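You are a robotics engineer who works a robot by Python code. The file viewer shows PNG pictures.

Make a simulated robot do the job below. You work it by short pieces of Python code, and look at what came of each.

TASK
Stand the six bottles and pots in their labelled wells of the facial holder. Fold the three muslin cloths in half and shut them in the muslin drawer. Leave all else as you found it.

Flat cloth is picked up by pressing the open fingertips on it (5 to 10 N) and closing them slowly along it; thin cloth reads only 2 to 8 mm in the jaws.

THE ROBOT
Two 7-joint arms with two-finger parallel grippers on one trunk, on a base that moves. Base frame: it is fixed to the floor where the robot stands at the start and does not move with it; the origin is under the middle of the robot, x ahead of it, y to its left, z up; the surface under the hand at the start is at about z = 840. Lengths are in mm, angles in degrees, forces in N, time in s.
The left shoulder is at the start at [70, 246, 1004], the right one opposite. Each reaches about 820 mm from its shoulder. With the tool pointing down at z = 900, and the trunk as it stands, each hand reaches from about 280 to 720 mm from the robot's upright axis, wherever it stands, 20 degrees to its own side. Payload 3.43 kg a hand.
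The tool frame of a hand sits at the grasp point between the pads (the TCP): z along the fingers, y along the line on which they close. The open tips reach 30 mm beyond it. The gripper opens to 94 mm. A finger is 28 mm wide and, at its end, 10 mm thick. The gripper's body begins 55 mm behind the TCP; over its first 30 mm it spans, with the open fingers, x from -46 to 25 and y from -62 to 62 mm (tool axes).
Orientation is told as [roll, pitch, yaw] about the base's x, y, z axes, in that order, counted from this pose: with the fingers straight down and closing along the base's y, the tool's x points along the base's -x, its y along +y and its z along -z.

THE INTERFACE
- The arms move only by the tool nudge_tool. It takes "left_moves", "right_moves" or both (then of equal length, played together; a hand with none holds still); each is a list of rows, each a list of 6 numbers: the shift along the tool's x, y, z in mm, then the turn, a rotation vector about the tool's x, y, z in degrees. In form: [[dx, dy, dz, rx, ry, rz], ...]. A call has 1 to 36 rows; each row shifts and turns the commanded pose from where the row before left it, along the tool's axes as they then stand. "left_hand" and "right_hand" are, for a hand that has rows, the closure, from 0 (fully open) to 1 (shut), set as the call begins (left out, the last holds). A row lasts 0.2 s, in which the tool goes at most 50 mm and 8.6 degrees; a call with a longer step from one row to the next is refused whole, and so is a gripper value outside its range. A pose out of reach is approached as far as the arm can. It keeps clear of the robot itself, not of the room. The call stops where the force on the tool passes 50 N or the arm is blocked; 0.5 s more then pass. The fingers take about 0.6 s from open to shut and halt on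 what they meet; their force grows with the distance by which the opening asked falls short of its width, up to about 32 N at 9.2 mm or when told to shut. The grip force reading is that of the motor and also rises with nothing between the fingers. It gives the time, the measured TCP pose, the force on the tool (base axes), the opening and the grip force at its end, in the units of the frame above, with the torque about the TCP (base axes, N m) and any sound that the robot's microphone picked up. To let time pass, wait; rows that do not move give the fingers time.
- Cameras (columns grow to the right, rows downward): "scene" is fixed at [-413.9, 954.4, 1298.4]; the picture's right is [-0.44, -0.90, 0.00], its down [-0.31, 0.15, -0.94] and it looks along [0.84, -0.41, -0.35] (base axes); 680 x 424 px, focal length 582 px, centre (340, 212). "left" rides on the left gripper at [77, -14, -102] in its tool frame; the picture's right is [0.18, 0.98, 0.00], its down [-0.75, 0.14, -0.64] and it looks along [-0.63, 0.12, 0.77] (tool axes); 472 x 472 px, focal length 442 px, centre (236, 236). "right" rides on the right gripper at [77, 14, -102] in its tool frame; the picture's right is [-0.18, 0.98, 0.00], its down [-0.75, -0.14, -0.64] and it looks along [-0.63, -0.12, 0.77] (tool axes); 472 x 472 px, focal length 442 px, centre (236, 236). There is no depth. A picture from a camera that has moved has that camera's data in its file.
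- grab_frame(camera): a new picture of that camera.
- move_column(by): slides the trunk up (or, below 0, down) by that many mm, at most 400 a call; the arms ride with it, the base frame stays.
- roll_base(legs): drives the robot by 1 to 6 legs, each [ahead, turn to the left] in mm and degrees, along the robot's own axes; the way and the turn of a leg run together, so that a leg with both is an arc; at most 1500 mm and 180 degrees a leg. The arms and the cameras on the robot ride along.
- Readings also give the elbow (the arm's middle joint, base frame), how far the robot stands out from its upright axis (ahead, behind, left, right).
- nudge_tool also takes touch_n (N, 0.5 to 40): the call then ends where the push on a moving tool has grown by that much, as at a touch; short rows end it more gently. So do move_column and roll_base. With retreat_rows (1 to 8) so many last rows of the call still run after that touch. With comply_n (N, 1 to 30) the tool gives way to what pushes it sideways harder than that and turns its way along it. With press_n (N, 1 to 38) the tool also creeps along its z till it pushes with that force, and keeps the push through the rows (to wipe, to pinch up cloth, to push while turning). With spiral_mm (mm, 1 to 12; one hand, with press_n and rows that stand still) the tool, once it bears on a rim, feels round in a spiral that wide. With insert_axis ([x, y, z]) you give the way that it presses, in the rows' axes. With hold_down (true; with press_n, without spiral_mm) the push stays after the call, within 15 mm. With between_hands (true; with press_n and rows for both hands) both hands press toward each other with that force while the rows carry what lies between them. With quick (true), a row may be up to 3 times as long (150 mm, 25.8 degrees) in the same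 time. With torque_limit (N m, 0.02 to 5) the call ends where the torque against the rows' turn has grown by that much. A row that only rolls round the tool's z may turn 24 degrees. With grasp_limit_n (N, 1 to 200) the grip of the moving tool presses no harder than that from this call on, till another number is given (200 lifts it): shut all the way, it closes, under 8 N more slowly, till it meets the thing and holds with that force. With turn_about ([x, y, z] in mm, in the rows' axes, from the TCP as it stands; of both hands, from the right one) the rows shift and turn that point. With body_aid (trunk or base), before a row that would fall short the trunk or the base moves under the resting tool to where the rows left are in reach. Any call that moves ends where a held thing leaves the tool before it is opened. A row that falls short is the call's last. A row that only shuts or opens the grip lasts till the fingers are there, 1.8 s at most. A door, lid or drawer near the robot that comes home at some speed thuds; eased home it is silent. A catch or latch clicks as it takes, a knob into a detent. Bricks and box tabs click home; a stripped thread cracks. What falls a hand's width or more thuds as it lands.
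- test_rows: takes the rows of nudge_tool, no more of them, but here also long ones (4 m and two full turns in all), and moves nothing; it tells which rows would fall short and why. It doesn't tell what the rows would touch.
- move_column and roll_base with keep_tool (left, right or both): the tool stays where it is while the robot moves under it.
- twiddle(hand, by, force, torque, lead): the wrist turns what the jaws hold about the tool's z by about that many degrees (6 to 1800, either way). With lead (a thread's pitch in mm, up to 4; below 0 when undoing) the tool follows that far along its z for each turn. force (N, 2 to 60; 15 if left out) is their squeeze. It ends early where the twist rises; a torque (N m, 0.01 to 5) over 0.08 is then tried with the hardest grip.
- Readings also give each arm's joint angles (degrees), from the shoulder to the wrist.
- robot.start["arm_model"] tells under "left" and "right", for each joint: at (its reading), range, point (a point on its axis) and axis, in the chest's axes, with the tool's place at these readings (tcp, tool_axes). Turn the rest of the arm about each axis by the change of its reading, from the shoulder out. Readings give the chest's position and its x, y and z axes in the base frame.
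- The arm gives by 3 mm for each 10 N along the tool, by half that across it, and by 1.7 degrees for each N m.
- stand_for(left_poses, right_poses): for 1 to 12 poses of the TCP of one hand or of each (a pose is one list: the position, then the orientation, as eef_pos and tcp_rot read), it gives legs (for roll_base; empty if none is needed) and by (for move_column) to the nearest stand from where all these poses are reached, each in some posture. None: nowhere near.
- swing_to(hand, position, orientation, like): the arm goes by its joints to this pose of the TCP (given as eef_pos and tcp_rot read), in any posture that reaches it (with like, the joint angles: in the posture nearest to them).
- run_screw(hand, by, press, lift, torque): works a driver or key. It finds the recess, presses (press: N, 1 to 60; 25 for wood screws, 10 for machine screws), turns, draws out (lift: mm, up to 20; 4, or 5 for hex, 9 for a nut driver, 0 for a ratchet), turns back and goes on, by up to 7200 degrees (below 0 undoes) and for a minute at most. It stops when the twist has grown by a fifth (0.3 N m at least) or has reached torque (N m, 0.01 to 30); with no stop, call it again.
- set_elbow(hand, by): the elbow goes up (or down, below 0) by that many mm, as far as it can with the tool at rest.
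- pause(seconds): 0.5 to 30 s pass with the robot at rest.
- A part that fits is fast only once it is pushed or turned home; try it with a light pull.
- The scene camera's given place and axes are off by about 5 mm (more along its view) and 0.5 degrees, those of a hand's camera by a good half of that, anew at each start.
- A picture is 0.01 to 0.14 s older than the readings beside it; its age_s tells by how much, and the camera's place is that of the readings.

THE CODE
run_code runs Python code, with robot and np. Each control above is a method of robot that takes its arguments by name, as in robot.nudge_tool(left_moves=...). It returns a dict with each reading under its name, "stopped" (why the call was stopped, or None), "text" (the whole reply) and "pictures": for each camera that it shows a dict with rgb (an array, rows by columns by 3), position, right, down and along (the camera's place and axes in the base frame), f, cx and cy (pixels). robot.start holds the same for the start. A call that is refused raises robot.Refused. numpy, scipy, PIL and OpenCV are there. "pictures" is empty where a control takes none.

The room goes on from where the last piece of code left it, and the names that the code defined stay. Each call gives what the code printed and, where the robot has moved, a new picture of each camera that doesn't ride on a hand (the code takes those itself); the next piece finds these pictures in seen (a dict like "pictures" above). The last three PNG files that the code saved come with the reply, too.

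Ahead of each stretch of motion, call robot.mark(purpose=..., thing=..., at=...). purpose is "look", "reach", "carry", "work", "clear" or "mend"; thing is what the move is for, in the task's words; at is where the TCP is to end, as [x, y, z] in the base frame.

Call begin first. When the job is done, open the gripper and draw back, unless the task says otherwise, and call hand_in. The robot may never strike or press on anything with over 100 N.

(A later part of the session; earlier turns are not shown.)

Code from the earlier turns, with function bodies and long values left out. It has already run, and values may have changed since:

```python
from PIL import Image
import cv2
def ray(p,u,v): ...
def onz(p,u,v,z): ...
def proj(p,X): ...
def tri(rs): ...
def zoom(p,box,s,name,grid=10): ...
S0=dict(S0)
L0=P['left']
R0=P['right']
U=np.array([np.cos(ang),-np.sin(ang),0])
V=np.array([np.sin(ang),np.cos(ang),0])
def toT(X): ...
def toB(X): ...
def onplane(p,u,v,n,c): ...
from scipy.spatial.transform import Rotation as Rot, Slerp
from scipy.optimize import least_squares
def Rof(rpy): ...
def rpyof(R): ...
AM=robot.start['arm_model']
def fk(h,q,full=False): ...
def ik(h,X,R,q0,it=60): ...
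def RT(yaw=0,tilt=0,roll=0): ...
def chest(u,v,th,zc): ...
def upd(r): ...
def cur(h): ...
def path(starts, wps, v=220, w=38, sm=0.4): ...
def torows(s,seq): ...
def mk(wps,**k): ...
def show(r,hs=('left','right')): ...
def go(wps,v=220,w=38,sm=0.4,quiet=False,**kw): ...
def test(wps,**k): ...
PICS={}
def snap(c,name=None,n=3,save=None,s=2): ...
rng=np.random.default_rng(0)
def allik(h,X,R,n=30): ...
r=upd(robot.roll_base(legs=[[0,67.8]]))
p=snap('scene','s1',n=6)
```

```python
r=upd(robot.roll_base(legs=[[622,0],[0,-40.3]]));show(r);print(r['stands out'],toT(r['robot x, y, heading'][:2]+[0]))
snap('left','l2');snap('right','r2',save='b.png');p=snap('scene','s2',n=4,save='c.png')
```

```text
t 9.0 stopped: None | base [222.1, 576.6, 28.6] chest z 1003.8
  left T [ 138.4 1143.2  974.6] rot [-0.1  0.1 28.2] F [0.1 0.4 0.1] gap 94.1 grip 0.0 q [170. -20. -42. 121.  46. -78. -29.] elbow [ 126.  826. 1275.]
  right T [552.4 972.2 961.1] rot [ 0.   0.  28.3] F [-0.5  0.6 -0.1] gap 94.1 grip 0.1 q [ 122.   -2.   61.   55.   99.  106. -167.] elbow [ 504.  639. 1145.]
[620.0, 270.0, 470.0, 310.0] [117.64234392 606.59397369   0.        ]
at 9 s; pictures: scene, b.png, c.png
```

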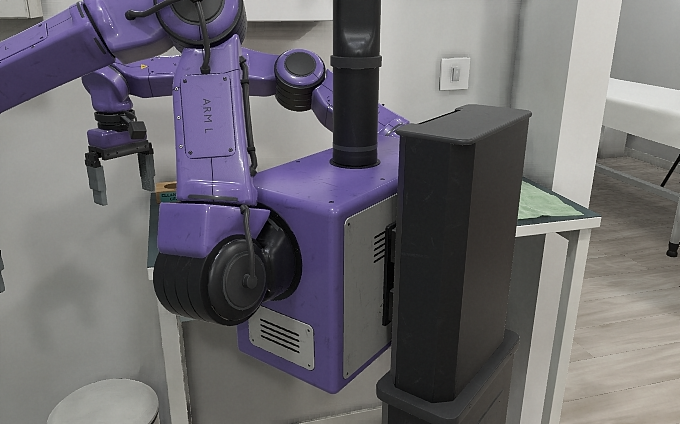

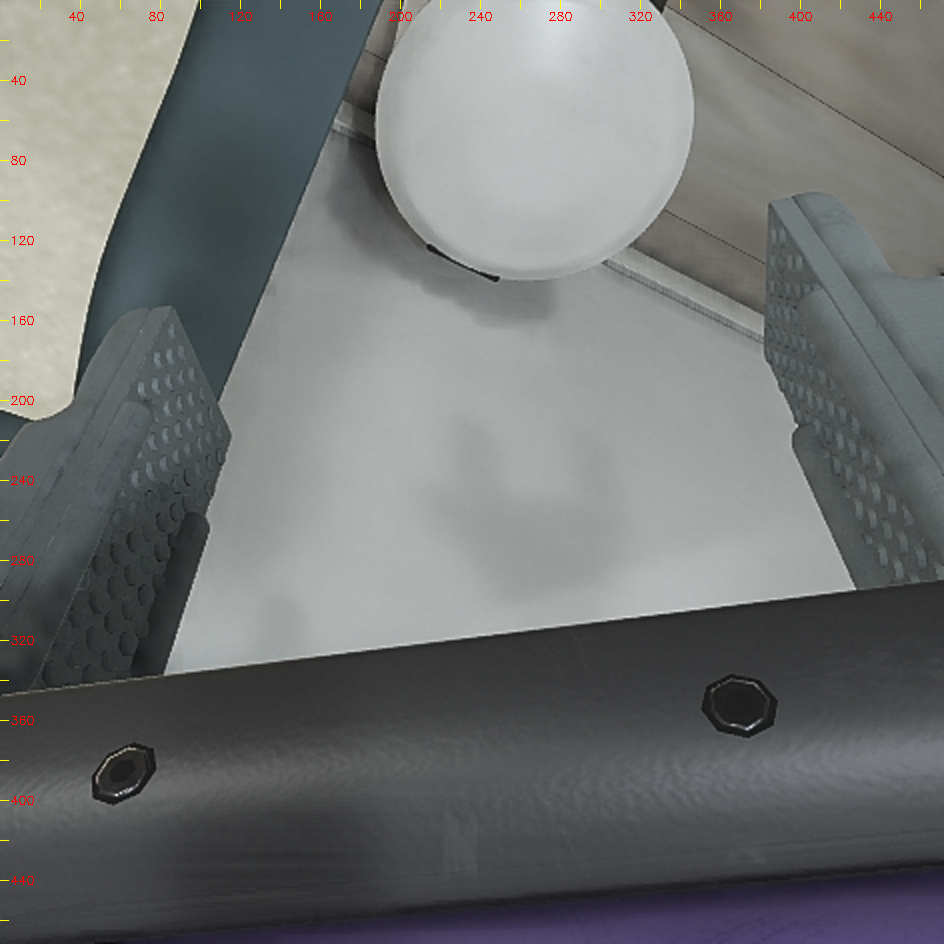

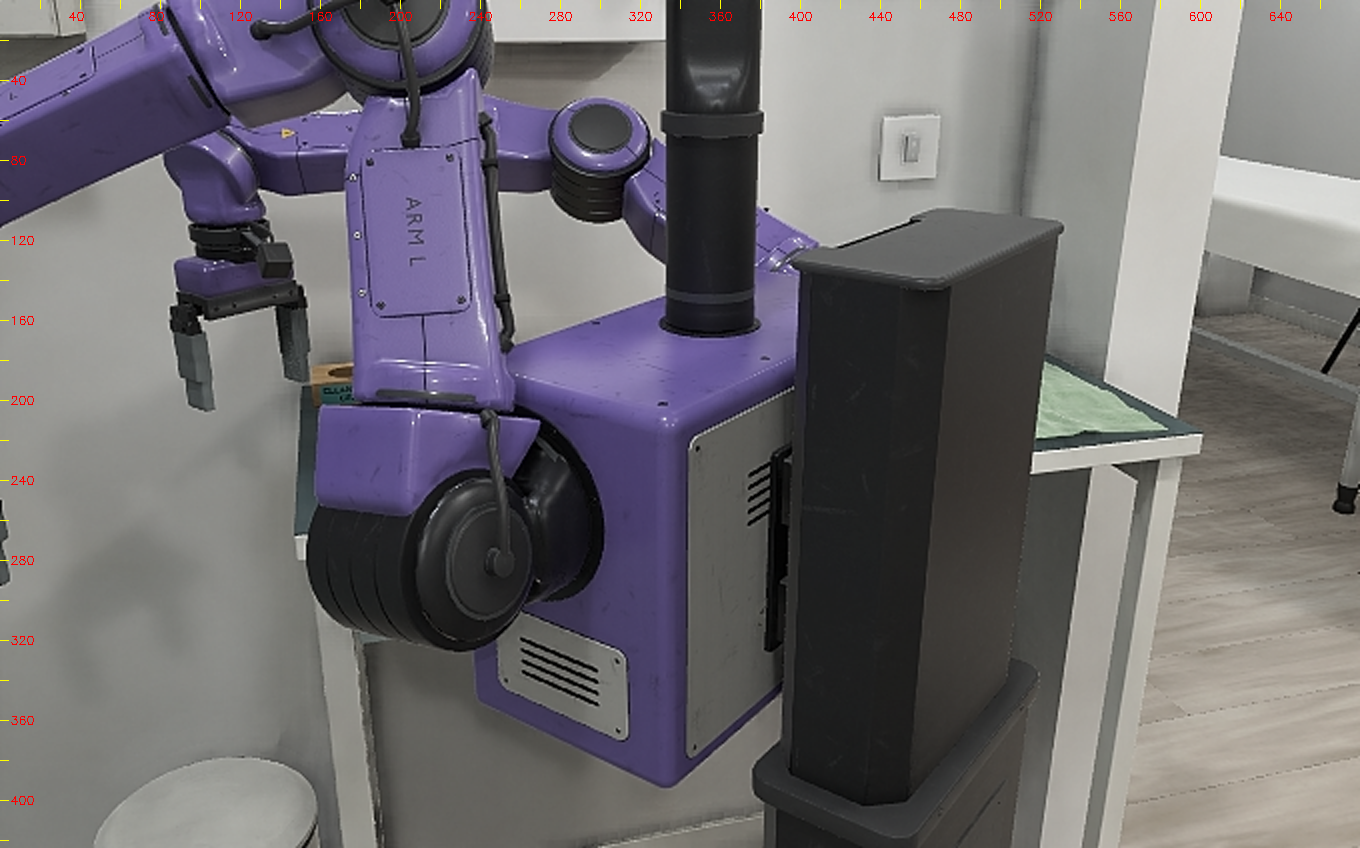

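```python
def TP(u,v,z): return toB([u,v,z])
wp=[dict(right=(TP(655,770,985),RT(0,25)))]
test(wp+[dict(right=(TP(685,562,970),RT(0,25)))])
robot.mark(purpose='reach',thing='face oil bottle',at=[float(x) for x in TP(685,562,970)])
r=go(wp);snap('right','r3',save='a.png')
```

```text
every row is in reach
t 11.1 stopped: None | base [222.1, 576.6, 28.6] chest z 1003.8
  right T [654.3 770.  984.6] rot [  0.1 -25.  -10.2] F [-0.1  0.1  0.4] gap 94.1 grip 0.0 q [ 147.   34.   48.  105.   79.   94. -115.] elbow [ 538.  439. 1204.]
  > right joints allow a turn about the tool's z of: [330.0, -50.0]
at 11 s; pictures: scene, a.png
```

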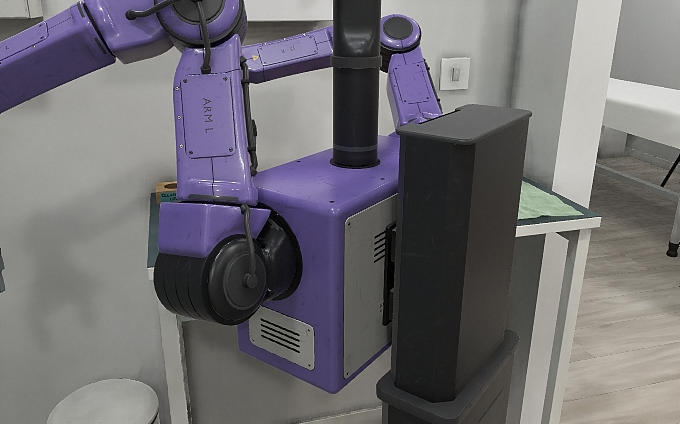

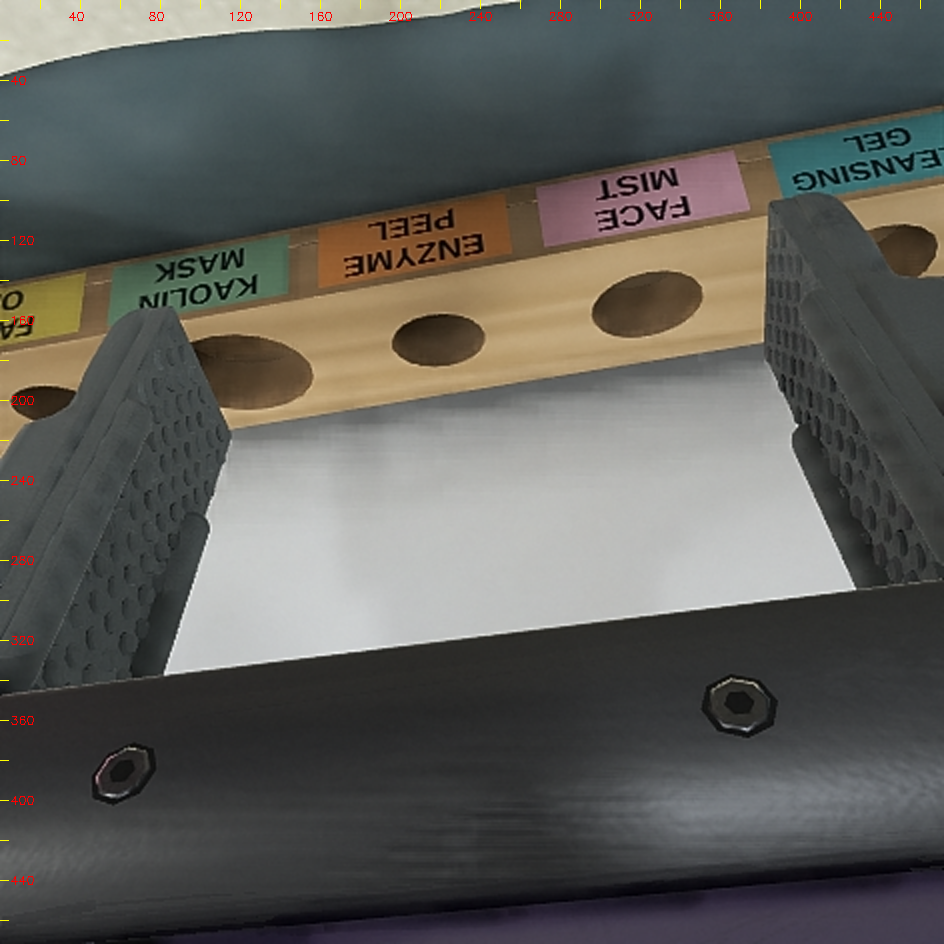

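```python
p=PICS['r3']
for n,uv in dict(peel=(219.5,170),mist=(324,152),base1=(160,111),base2=(380,70),back=(250,195)).items():
    print(n,toT(onz(p,*uv,870 if 'base' not in n else 840)).round(1))
r=go([dict(right=(TP(668,562,972),RT(0,25)))]);snap('right','r4',save='a.png')
```

```text
peel [798.2 744.5 870. ]
mist [797.4 817.2 870. ]
base1 [762.9 713.2 840. ]
base2 [762.5 856.7 840. ]
back [838.6 760.4 870. ]
t 13.0 stopped: None | base [222.1, 576.6, 28.6] chest z 1004.1
  right T [669.1 562.1 972.6] rot [  0.1 -25.  -10.2] F [0.2 0.2 0.1] gap 94.1 grip 0.0 q [ 166.   87.   41.  131.   38.  130. -150.] elbow [ 530.  251. 1034.]
  > right joints allow a turn about the tool's z of: [320.0, -20.0]
at 13 s; pictures: scene, a.png
```

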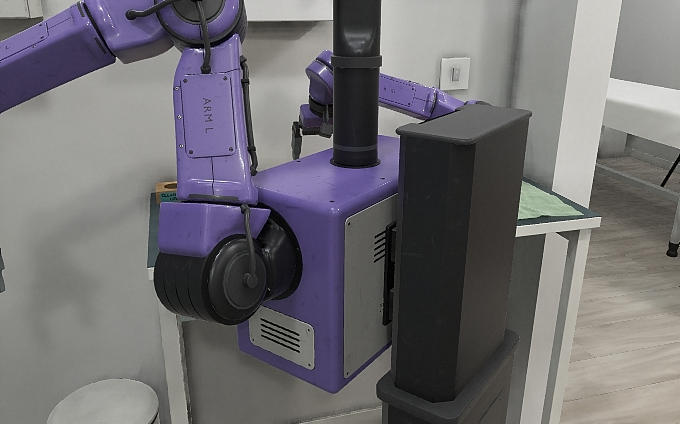

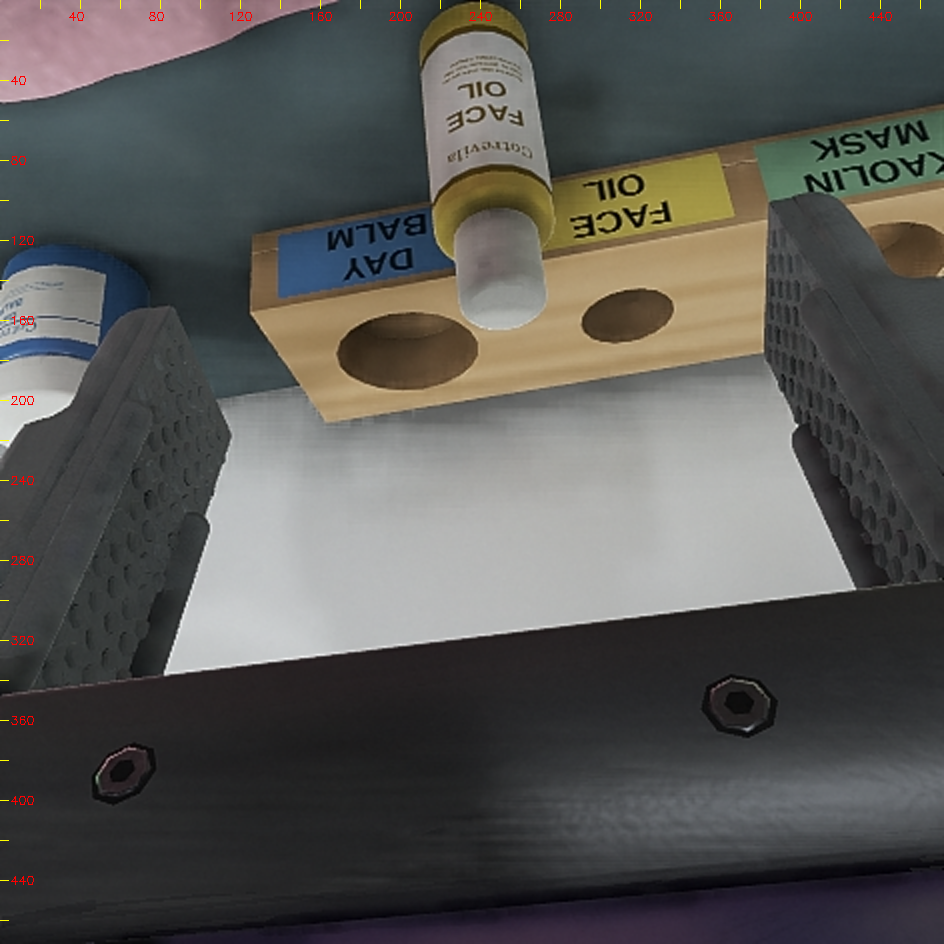

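```python
p=PICS['r4'];tp,tR=p['tool']
for s in(-1,1):
    for x in(14,-14):
        print(s,x,proj(p,tp+tR@np.array([x,47*s,30])).round(1))
print(tR.T@(p['position']-tp),tR.T@p['right'],tR.T@p['down'],tR.T@p['along'])
zoom(p,(50,140,150,290),7,'a.png');zoom(p,(360,85,460,235),7,'b.png');zoom(p,(115,0,355,220),5,'c.png')
```

```text
-1 14 [ 85.4 148.5]
-1 -14 [115.1 214. ]
1 14 [370.8  99. ]
1 -14 [370.1 174.8]
[  76.32177066   16.20732398 -102.53633489] [-1.83666112e-01  9.83057519e-01  9.66182968e-04] [-0.7533358  -0.1400746  -0.64255102] [-0.63140396 -0.11879701  0.7662474 ]
at 13 s; pictures: a.png, b.png, c.png
```

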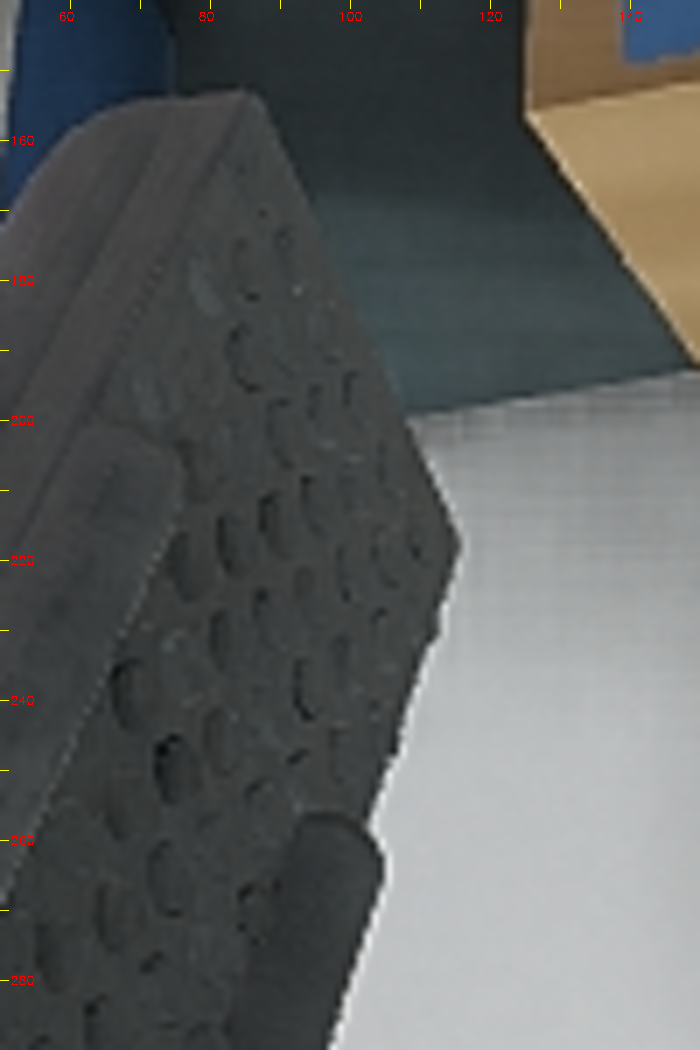

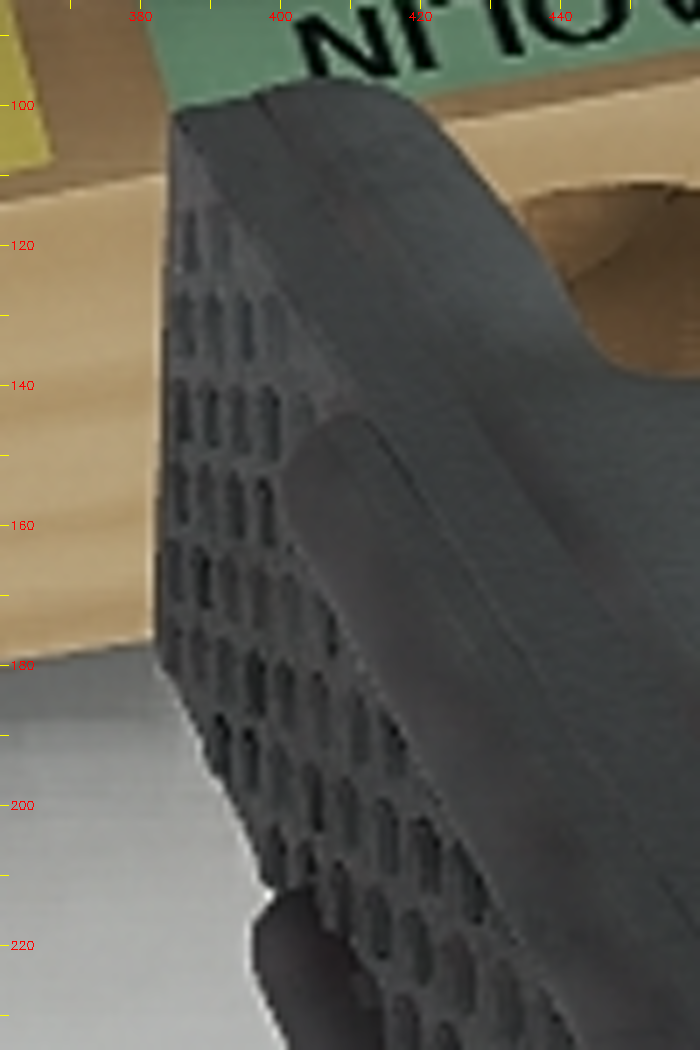

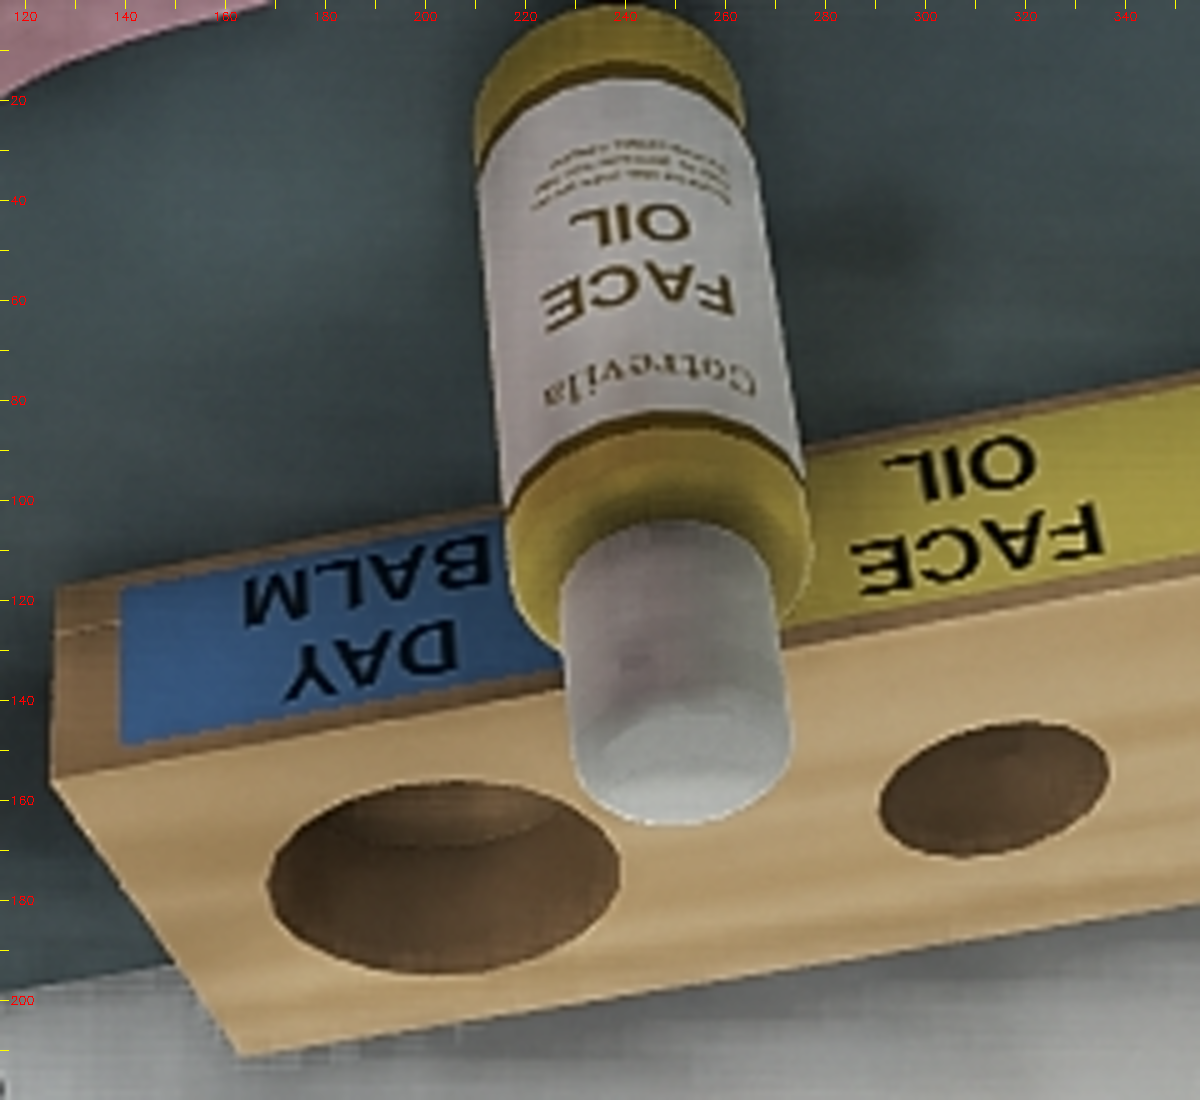

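```python
from scipy.ndimage import map_coordinates, gaussian_filter
for n in('r1','r2','r3','r4'):
    p=PICS[n];tp,tR=p['tool'];print(n,(tR.T@(p['position']-tp)).round(2),(tR.T@p['along']).round(4))
CAL={'right':np.zeros(6),'left':np.zeros(6)}
def cal(p,c=None):
    if p.get('cam','scene')=='scene': return p
    c=CAL[p['cam']] if c is None else c
    A=np.stack([p['right'],p['down'],p['along']],1);q=dict(p)
    q['position']=np.array(p['position'])+A@c[:3];A2=A@Rot.from_rotvec(np.radians(c[3:])).as_matrix()
    q['right'],q['down'],q['along']=A2.T;return q
obs=[((14,-1),(86.5,153.3)),((-14,-1),(115.8,218)),((14,1),(384.7,100.8)),((-14,1),(382.3,180))]
def res(x):
    p=cal(PICS['r4'],x[:6]);tp,tR=p['tool'];r=[]
    for (xx,s),uv in obs: r+=list((proj(p,tp+tR@np.array([xx*x[7],s*(47.05+x[6]),30]))-uv)/0.7)
    return np.r_[r,x[:3]/2.5,x[3:6]/0.3,x[6]/2,(x[7]-1)/0.03]
s=least_squares(res,[0,0,0,0,0,0,0,1]);print(s.x.round(2),s.fun.round(1))
zoom(PICS['r3'],(0,100,180,220),7,'a.png');zoom(PICS['r4'],(270,40,472,190),7,'b.png')
```

```text
r1 [  75.45   14.55 -102.8 ] [-0.6303 -0.1201  0.767 ]
r2 [  75.86   15.63 -102.8 ] [-0.6309 -0.12    0.7665]
r3 [  76.34   16.31 -102.54] [-0.6307 -0.1196  0.7668]
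r4 [  76.32   16.21 -102.54] [-0.6314 -0.1188  0.7662]
[-1.79 -1.43  1.2   0.06 -0.13 -0.14  1.56  1.01] [-0.6 -1.1  0.6  1.2 -0.1  1.2  0.  -1.5 -0.7 -0.6  0.5  0.2 -0.4 -0.5
  0.8  0.5]
at 13 s; pictures: a.png, b.png
```

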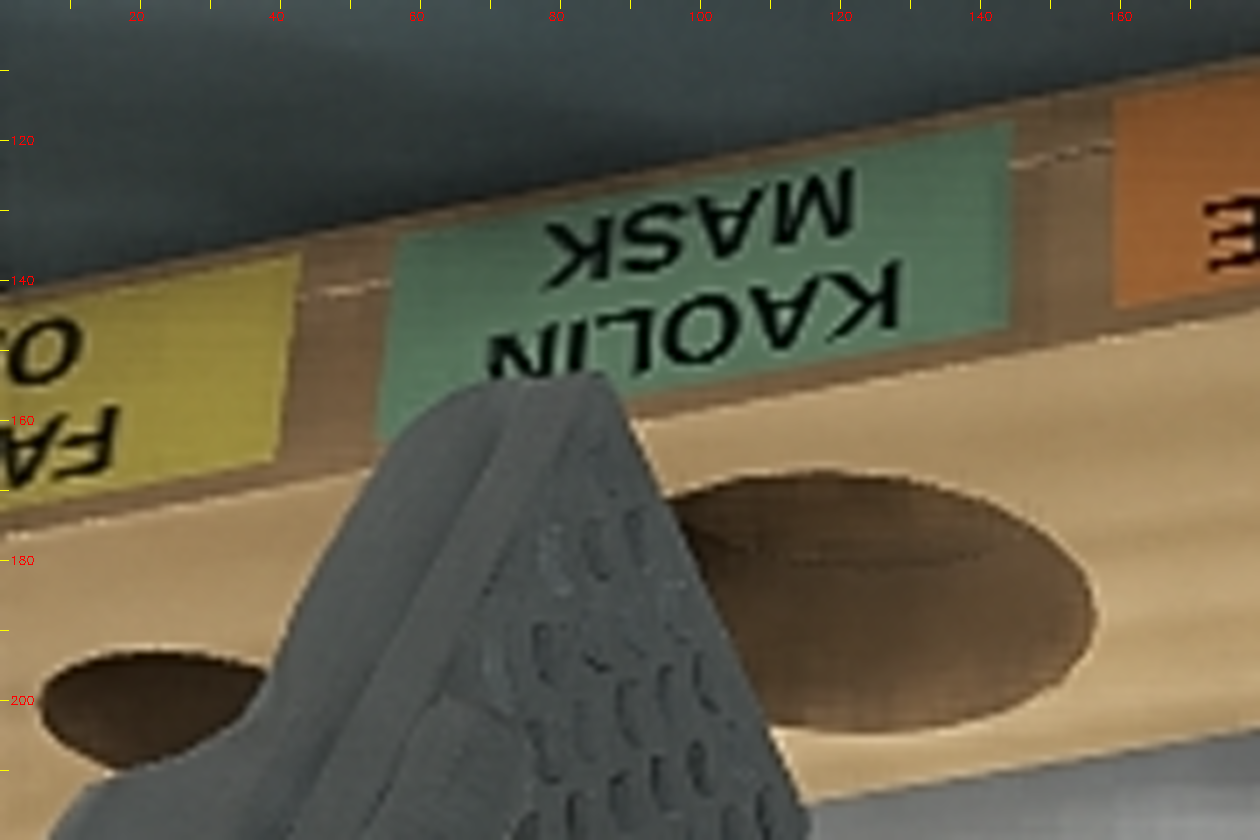

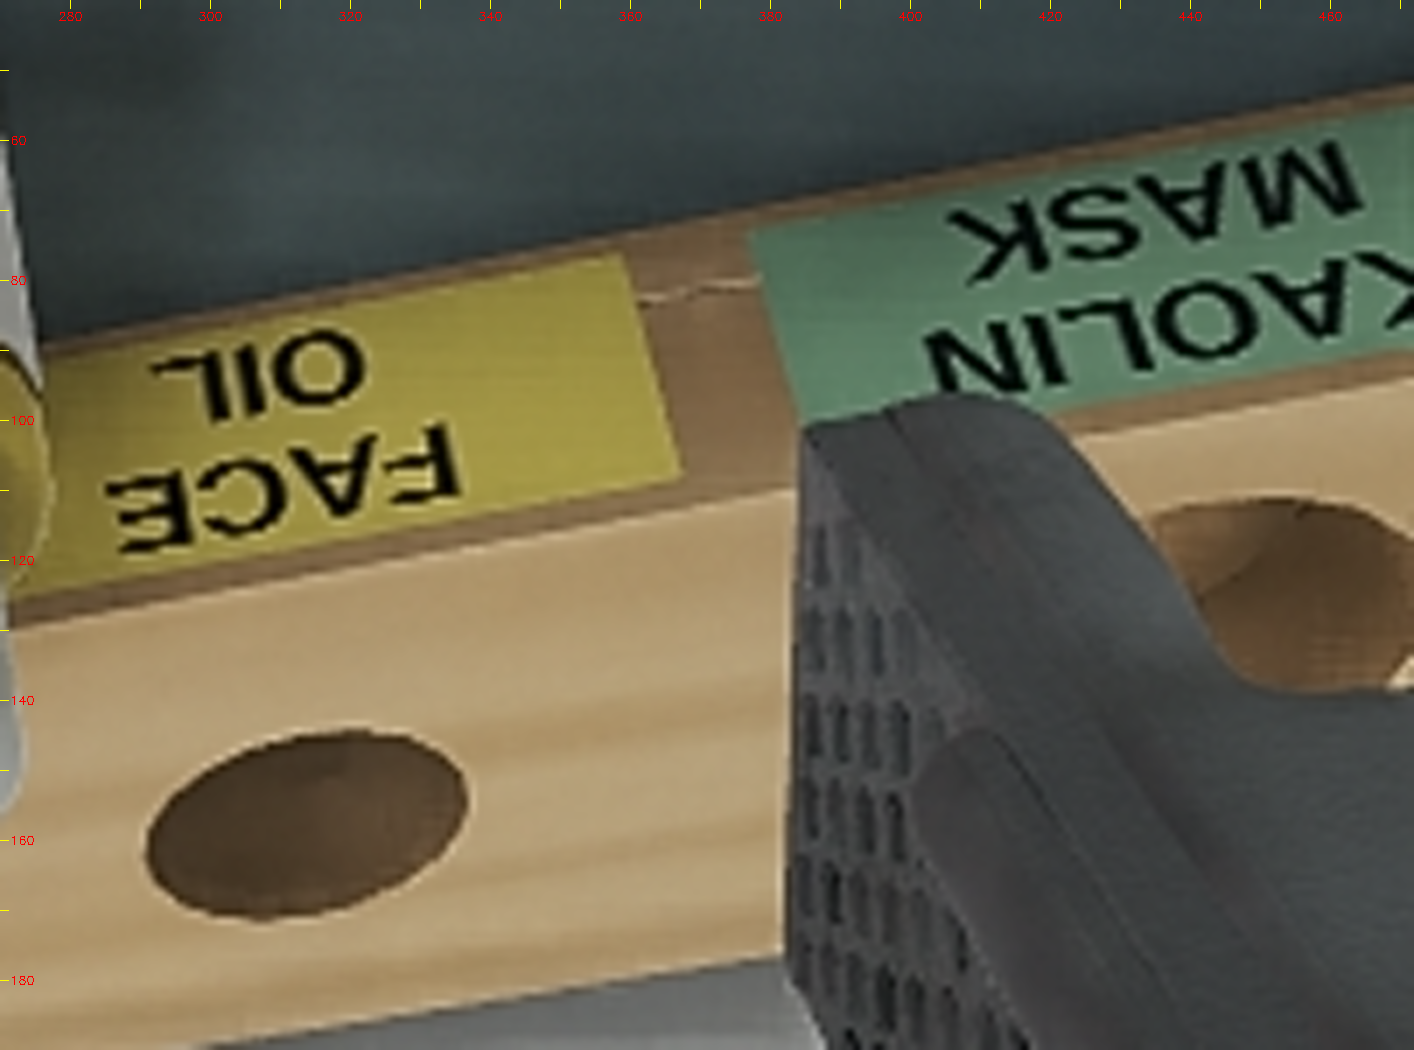

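```python
MNT={'right':np.array([77,14,-102.]),'left':np.array([77,-14,-102.])}
def cal(p,c=None):
    if p.get('cam','scene')=='scene': return p
    c=CAL[p['cam']] if c is None else c;tp,tR=p['tool']
    A=np.stack([p['right'],p['down'],p['along']],1);q=dict(p)
    q['position']=tp+tR@(MNT[p['cam']]+c[:3]);A2=A@Rot.from_rotvec(np.radians(c[3:])).as_matrix()
    q['right'],q['down'],q['along']=A2.T;return q
s=least_squares(res,[0,0,0,0,0,0,0,1]);print(s.x.round(2),s.fun.round(1));CAL['right']=s.x[:6]
def C(n): return cal(PICS[n])
for a,b in [((43,136),(358.8,76)),((39.3,165.6),(367.3,108.3)),((56.5,133.8),(376.7,73))]:
    X,e=tri([ray(C('r3'),*a),ray(C('r4'),*b)]);print(toT(X).round(1),np.round(e,2))
def circ(c,r,n=72,a0=0,a1=360):
    a=np.radians(np.linspace(a0,a1,n,endpoint=False));return toB(np.c_[c[0]+r*np.cos(a),c[1]+r*np.sin(a),np.full(n,c[2])])
def edges(p,uv,k=3,sign=0):
    # subpixel edge along the normals of a projected curve
    t=np.gradient(uv,axis=0);t/=np.linalg.norm(t,axis=1)[:,None];nn=np.c_[t[:,1],-t[:,0]]
    if 'sm' not in p: p['sm']=gaussian_filter(p['rgb'].astype(float),(0.7,0.7,0))
    ss=np.arange(-k-.5,k+.51,0.25);xy=uv[:,None]+ss[None,:,None]*nn[:,None]
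    I=np.stack([map_coordinates(p['sm'][...,c],[xy[...,1]-.5,xy[...,0]-.5],order=1,mode='nearest') for c in range(3)],-1)
    g=np.linalg.norm(I[:,4:]-I[:,:-4],axis=-1);g=gaussian_filter(g,(0,1.5));i=g.argmax(1);d=ss[2:-2][i]
    ok=(i>0)&(i<g.shape[1]-1)&(uv>2).all(1)&(uv<470).all(1)
    a=np.arange(len(uv));return uv+d[:,None]*nn,nn,g[a,i]*ok,I[a,np.clip(i-6,0,None)],I[a,np.clip(i+10,None,len(ss)-1)]
def wood(c): return (c[:,0]>c[:,1]*1.08)&(c[:,1]>c[:,2]*1.12)&(c[:,0]>15)
def wellpts(n,c,r,k=3):
    p=C(n);PICS[n].setdefault('sm',gaussian_filter(p['rgb'].astype(float),(0.7,0.7,0)));p['sm']=PICS[n]['sm']
    e,nn,g,A,B=edges(p,proj(p,circ(c,r)),k);ok=(g>12)&wood(A)&wood(B)&(np.maximum(A[:,0],B[:,0])>110);return e[ok]
def fitwell(names,c,r,zfix=None):
    x=np.r_[c,r]
    for k in(6,4,2):
        E={n:wellpts(n,x[:3],x[3],k) for n in names}
        def f(x):
            o=[]
            for n in names:
                p=C(n)
                for e in E[n]: o.append(np.linalg.norm(toT(onz(p,*e,x[2]))[:2]-x[:2])-x[3])
            return np.r_[o,0 if zfix is None else (x[2]-zfix)*30]
        s=least_squares(f,x,loss='soft_l1',f_scale=0.3);x=s.x
    return x.round(1),{n:len(E[n]) for n in names},round(float(np.median(np.abs(s.fun))),2)
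for nm,v,r,ns in [('oil',598,16,['r3','r4']),('kao',671,27,['r3','r4'])]:
    print(nm,fitwell(ns,[797,v,870],r))
```

```text
[-0.07  0.26  1.52  0.04 -0.06 -0.12  1.48  1.01] [-0.5 -1.1  0.6  1.3 -0.   1.2 -0.  -1.5 -0.   0.1  0.6  0.1 -0.2 -0.4
  0.7  0.4]
[760.8 628.7 842.8] [0.13 0.13]
[761.1 628.8 866.8] [0.15 0.15]
[760.5 638.8 843.3] [0.14 0.14]
oil (array([796.5, 598. , 870.4,  14.4]), {'r3': 36, 'r4': 72}, 0.24)
kao (array([796.4, 670.4, 870.2,  25. ]), {'r3': 48, 'r4': 11}, 0.06)
at 13 s; pictures: none, as the robot has not moved
```

```python
W={}
for nm,v,r,ns in [('balm',525,23,['r4']),('oil',598,15,['r4']),('kao',671,25,['r3','r4']),('peel',744,16,['r3']),('mist',817,18,['r3']),('gel',890,21,['r3'])]:
    o=fitwell(ns,[796.5,v,870.3],r,870.3);W[nm]=o[0];print(nm,o)
def overlay(n,curves,box,s,name):
    p=C(n);x0,y0,x1,y1=box
    im=cv2.resize(np.ascontiguousarray(p['rgb'][y0:y1,x0:x1]),None,fx=s,fy=s,interpolation=cv2.INTER_CUBIC)
    for c in curves:
        for q in proj(p,c):
            if np.all(np.abs(q)<5000): cv2.circle(im,(int(round((q[0]-x0)*s-.5)),int(round((q[1]-y0)*s-.5))),1,(255,0,0),-1)
    Image.fromarray(im).save(name)
def sil(p,c,r,z0,z1,n=14):
    o=toT(p['position']);d=np.array(c[:2])-o[:2];D=np.linalg.norm(d);d/=D;t=np.array([-d[1],d[0]]);sn=r/D
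    return [toB(np.c_[np.tile(np.array(c[:2])+r*(s*t*np.sqrt(1-sn*sn)-d*sn),(n,1)),np.linspace(z0,z1,n)]) for s in(-1,1)]
def fitpts(x0,model,pts,prior=None):
    # pts: list of (picture, curve name, (u,v)); model(p,x)->dict of 3D curves
    def f(x):
        o=[];M={}
        for n,k,uv in pts:
            if n not in M: p=C(n);M[n]={kk:proj(p,c) for kk,c in model(p,x).items()}
            c=M[n][k];a=c[:-1];b=c[1:];d=b-a;t=np.clip(((np.array(uv)-a)*d).sum(1)/(d*d).sum(1),0,1);e=np.array(uv)-a-t[:,None]*d
            i=np.linalg.norm(e,axis=1).argmin();o.append(np.linalg.norm(e[i])*np.sign(d[i,0]*e[i,1]-d[i,1]*e[i,0]))
        return np.r_[o,prior(x) if prior else []]
    s=least_squares(f,x0);return s.x,s.fun
ZT=840.3
def bottle(p,x):
    u,v,r,rc,zt=x[:5];a=sil(p,(u,v),r,835,zt);b=sil(p,(u,v),rc,860,zt+10)
    return dict(bR=a[0],bL=a[1],cR=b[0],cL=b[1],foot=circ((u,v,ZT+0.7),r-0.3,60,90,270),top=circ((u,v,zt-0.5),rc-0.5,60,-100,100))
pts=[('r4','bR',(210,25)),('r4','bR',(213,70)),('r4','bR',(215.8,101)),('r4','bL',(263.6,23)),('r4','bL',(270.5,62)),('r4','bL',(276.4,98)),
('r4','foot',(237,1)),('r4','foot',(220,7)),('r4','foot',(252,4.7)),('r4','cR',(227,123)),('r4','cR',(229,148)),('r4','cL',(269,120)),('r4','cL',(273,144)),('r4','top',(250,165)),('r4','top',(262,162)),('r4','top',(238,162))]
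x,f=fitpts([715,562,14,10,925],bottle,pts);print(x.round(1),f.round(1));B={'oil':x}
overlay('r4',list(bottle(C('r4'),x).values())+[circ(w[:3],w[3]) for w in W.values()],(115,0,355,220),5,'a.png')
overlay('r3',[circ(w[:3],w[3]) for w in W.values()],(0,90,472,230),3,'b.png')
print('table back',toT(onz(C('r4'),108,199,ZT)),toT(onz(C('r4'),148,193,ZT)),'holder corners',toT(onz(C('r4'),125,156,870.3)),toT(onz(C('r4'),163,211,870.3)))
print('wall',toT(onz(C('r2'),340,151,80)),toT(onz(C('r2'),330,137,0)))
```

```text
balm (array([797.4, 526.4, 870.3,  22.9]), {'r4': 72}, 0.15)
oil (array([796.4, 598.1, 870.3,  14.5]), {'r4': 72}, 0.17)
kao (array([796.2, 670.5, 870.3,  25. ]), {'r3': 48, 'r4': 11}, 0.08)
peel (array([795.5, 742.4, 870.3,  16. ]), {'r3': 72}, 0.04)
mist (array([794.6, 814. , 870.3,  18.4]), {'r3': 72}, 0.03)
gel (array([793.4, 885.6, 870.3,  20.4]), {'r3': 26}, 0.14)
[712.  565.2  13.6   9.3 919.5] [ 0.1  0.4 -0.2  1.  -0.1 -0.6  0.1  0.4 -0.5 -0.2 -0.   0.2 -0.5  0.4
  0.1 -0.6]
table back [851.78471582 433.80266851 840.3       ] [852.26762372 467.8715492  840.3       ] holder corners [762.1197114  486.42710572 870.3       ] [833.04079215 486.67815066 870.3       ]
wall [ 845.83316718 1415.22336416   80.        ] [ 853.98901823 1406.23430514    0.        ]
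at 13 s; pictures: a.png, b.png
```

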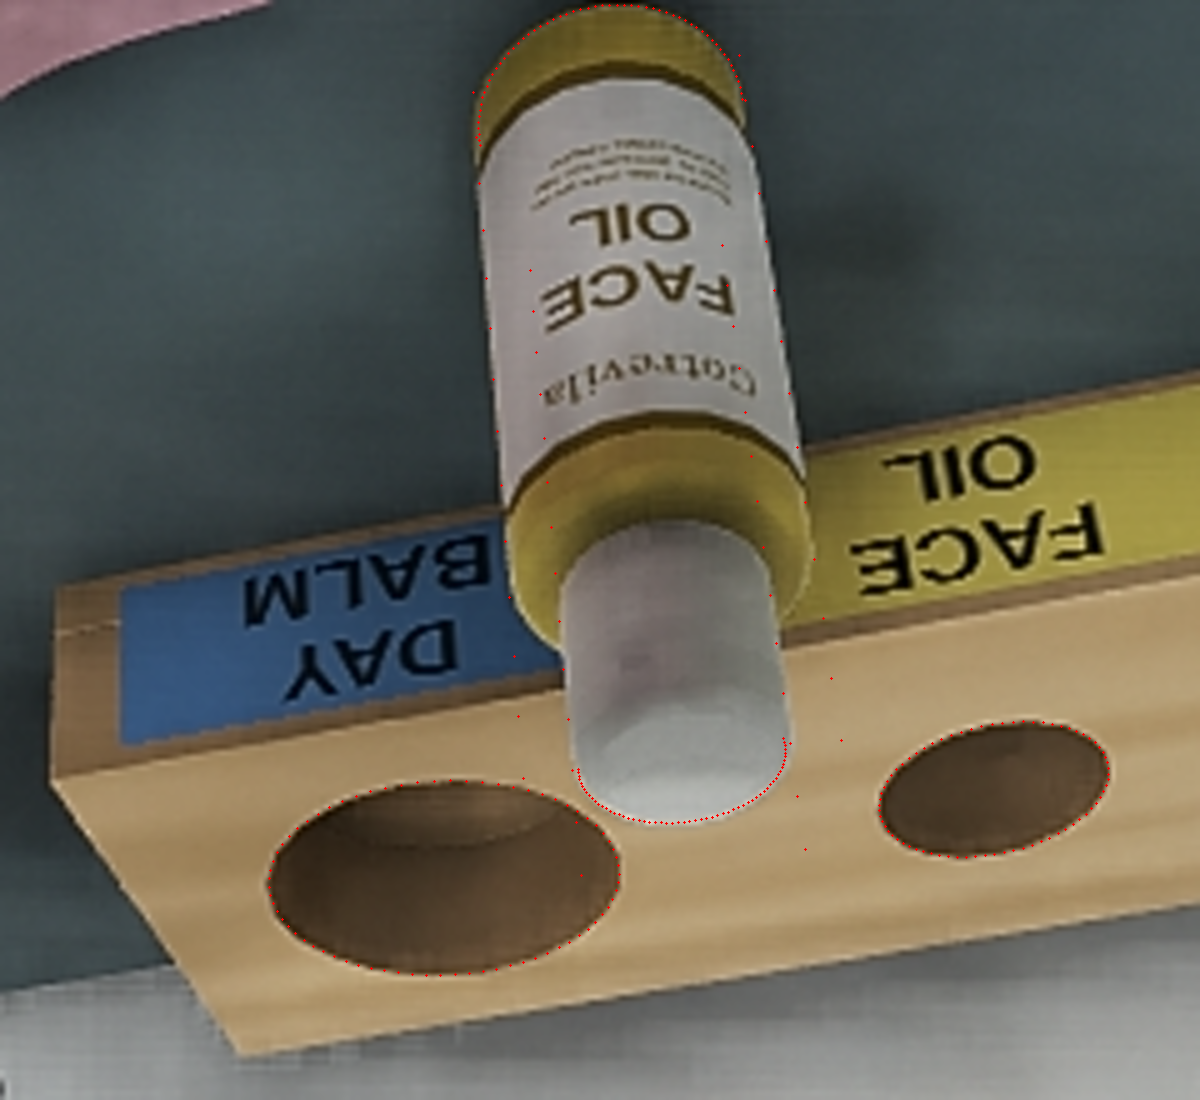

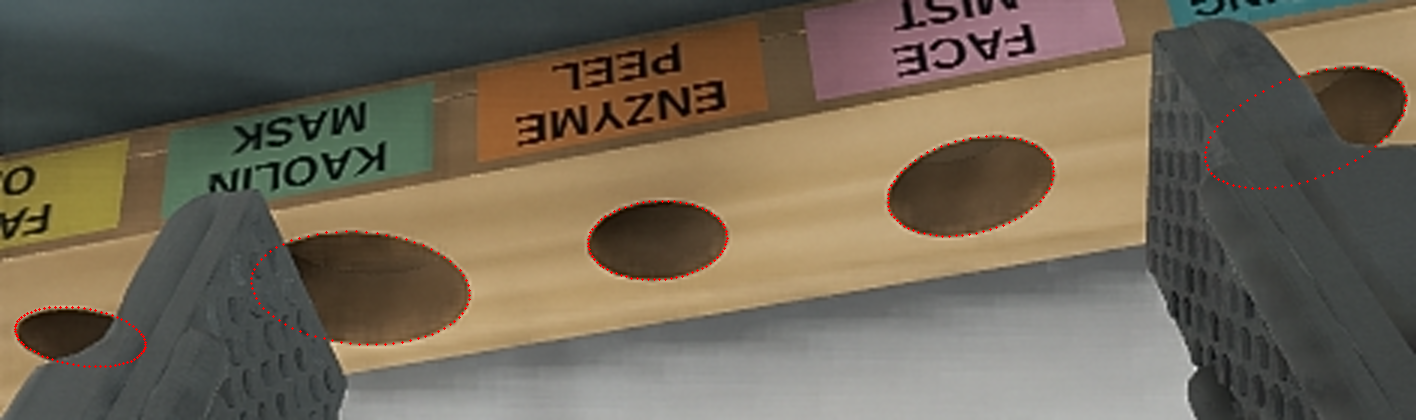

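```python
K=[(W['gel'][:3],(173,185.8)),(W['mist'][:3],(204.3,183.4)),(W['peel'][:3],(234.6,181)),(W['kao'][:3],(264,178.7)),(W['oil'][:3],(292.8,176.4)),((762.1,486.4,870.3),(339.8,176.8)),((712,565.2,919.5),(313.8,165.6))]
L0['cam']='left';L0['tool']=(np.array(robot.start['left_eef_pos']),Rof(robot.start['left_tcp_rot']));PICS['l0']=L0
R0['cam']='right';R0['tool']=(np.array(robot.start['right_eef_pos']),Rof(robot.start['right_tcp_rot']));PICS['r0']=R0
LP=[((330.3,241.9),(321,316)),((310,245.7),(365.5,323.5)),((405.8,290.3),(164.5,159)),((331.3,289),(326,225)),((341,278.5),(309.5,234))]
def scal(c,p=None):
    p=S0 if p is None else p
    A=np.stack([p['right'],p['down'],p['along']],1);q=dict(p);q['position']=np.array(p['position'])+A@c[:3];A2=A@Rot.from_rotvec(np.radians(c[3:6])).as_matrix();q['right'],q['down'],q['along']=A2.T;return q
def f(x):
    p=scal(x);o=[]
    for X,uv in K:o+=list((proj(p,toB(X))-uv)/0.4)
    for i,(a,b) in enumerate(LP):
        X,e=tri([ray(p,*a),ray(C('l0'),*b)]);o.append(e[0]/1.5)
        if i<2:o.append((X[2]-842)/3)
    return np.r_[o,x[:3]/[5,5,9],x[3:]/.5]
s=least_squares(f,np.zeros(6));SC=s.x;print(SC.round(2),s.fun.round(1));S1=scal(SC)
for n,uv in dict(tFL=(147.3,268),tBL=(151,193),tFR=(601,216.8),tBR=(505,166.5),balm=(363.3,185.3),mist=(430.5,180.5),kao=(463,177),gel=(495.3,175),c1a=(167,212),c1b=(288,202.5),c1c=(310,245.7),c1d=(165,260),c2a=(305,200.7),c2c=(456,228),c2d=(330.3,241.9),c3a=(427,188.5),c3b=(523,181.5),c3c=(584,214.5),c3d=(473.5,226),pil1=(552,190.5),pil2=(588.5,208)).items():
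    print(n,toT(onz(S1,*uv,ZT+(1.5 if n[0]=='c' else 0))).round(0))
a=toT(onplane(S1,198,19.5,U,856));print('cab back left',a,'front left',toT(onplane(S1,201.5,21.5,V,a[1])),[toT(onplane(S1,*uv,U,uu)).round(0) for uv in[(201.5,21.5),(337,20.5)] for uu in(700,780)])
for a,b in LP: print(toT(tri([ray(S1,*a),ray(C('l0'),*b)])[0]).round(1))
zoom(S0,(180,0,230,50),16,'a.png',5)
```

```text
[-0.21  1.56  4.86 -0.3   0.18 -0.27] [ 0.6  0.2 -0.  -0.1 -0.3 -0.1 -0.1 -0.2  0.3  0.   0.2  0.4 -0.9 -0.4
  0.1  0.5  0.1 -0.4  0.2  0.2  0.  -0.   0.3  0.5 -0.6  0.4 -0.5]
tFL [416. 938. 840.]
tBL [846. 940. 840.]
tFR [423. -14. 840.]
tBR [834. -21. 840.]
balm [771. 422. 840.]
mist [765. 239. 840.]
kao [772. 142. 840.]
gel [766.  49. 840.]
c1a [695. 903. 842.]
c1b [688. 633. 842.]
c1c [433. 639. 842.]
c1d [439. 908. 842.]
c2a [690. 592. 842.]
c2c [442. 326. 842.]
c2d [440. 597. 842.]
c3a [701. 277. 842.]
c3b [691.  11. 842.]
c3c [441.  16. 842.]
c3d [443. 285. 842.]
pil1 [611. -20. 840.]
pil2 [478. -25. 840.]
cab back left [ 856.          796.69614639 1239.9650753 ] front left [ 718.21057644  796.69614639 1241.36245633] [array([ 700.,  798., 1242.]), array([ 780.,  793., 1239.]), array([ 700.,  513., 1242.]), array([ 780.,  490., 1239.])]
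[436.4 597.8 843.4]
[434.6 638.8 840.7]
[408.3 445.8 730.5]
[408.7 603.1 755.2]
[409.5 583.5 775.4]
at 13 s; pictures: a.png
```

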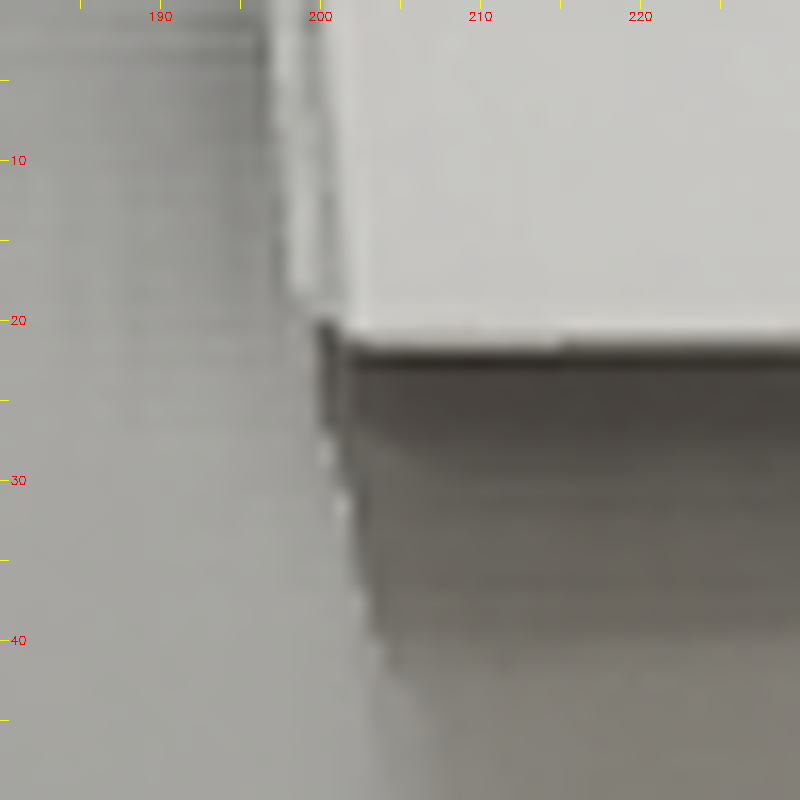

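```python
def at(G,R,g=22): return (toB(G)-g*R[:,2],R)
def L(x): return [round(float(a),1) for a in x]
def cl(gap): return float(np.clip(1-gap/94.1,0,1))
Rg=RT(0,15);b=B['oil'];G=np.array([b[0],b[1],911.7])
robot.mark(purpose='reach',thing='face oil bottle',at=L(at(G,Rg)[0]))
r=go([dict(right=at(G+[-4,0,18],Rg)),dict(right=at(G,Rg),v=90)],v=150,right_hand=cl(44))
snap('right','r5',save='a.png')
overlay('r5',list(bottle(C('r5'),b).values())+[circ(w[:3],w[3]) for w in W.values()],(100,0,400,300),4,'b.png')
```

```text
t 14.5 stopped: None | base [222.1, 576.6, 28.6] chest z 1004.0
  right T [706.5 565.1 932.7] rot [  0.  -15.  -10.1] F [-0.1 -0.2  0.7] gap 43.9 grip 0.0 q [ 150.   84.   47.  120.   48.  121. -150.] elbow [ 539.  260. 1039.]
  > right joints allow a turn about the tool's z of: [320.0, -20.0]
at 15 s; pictures: scene, a.png, b.png
```

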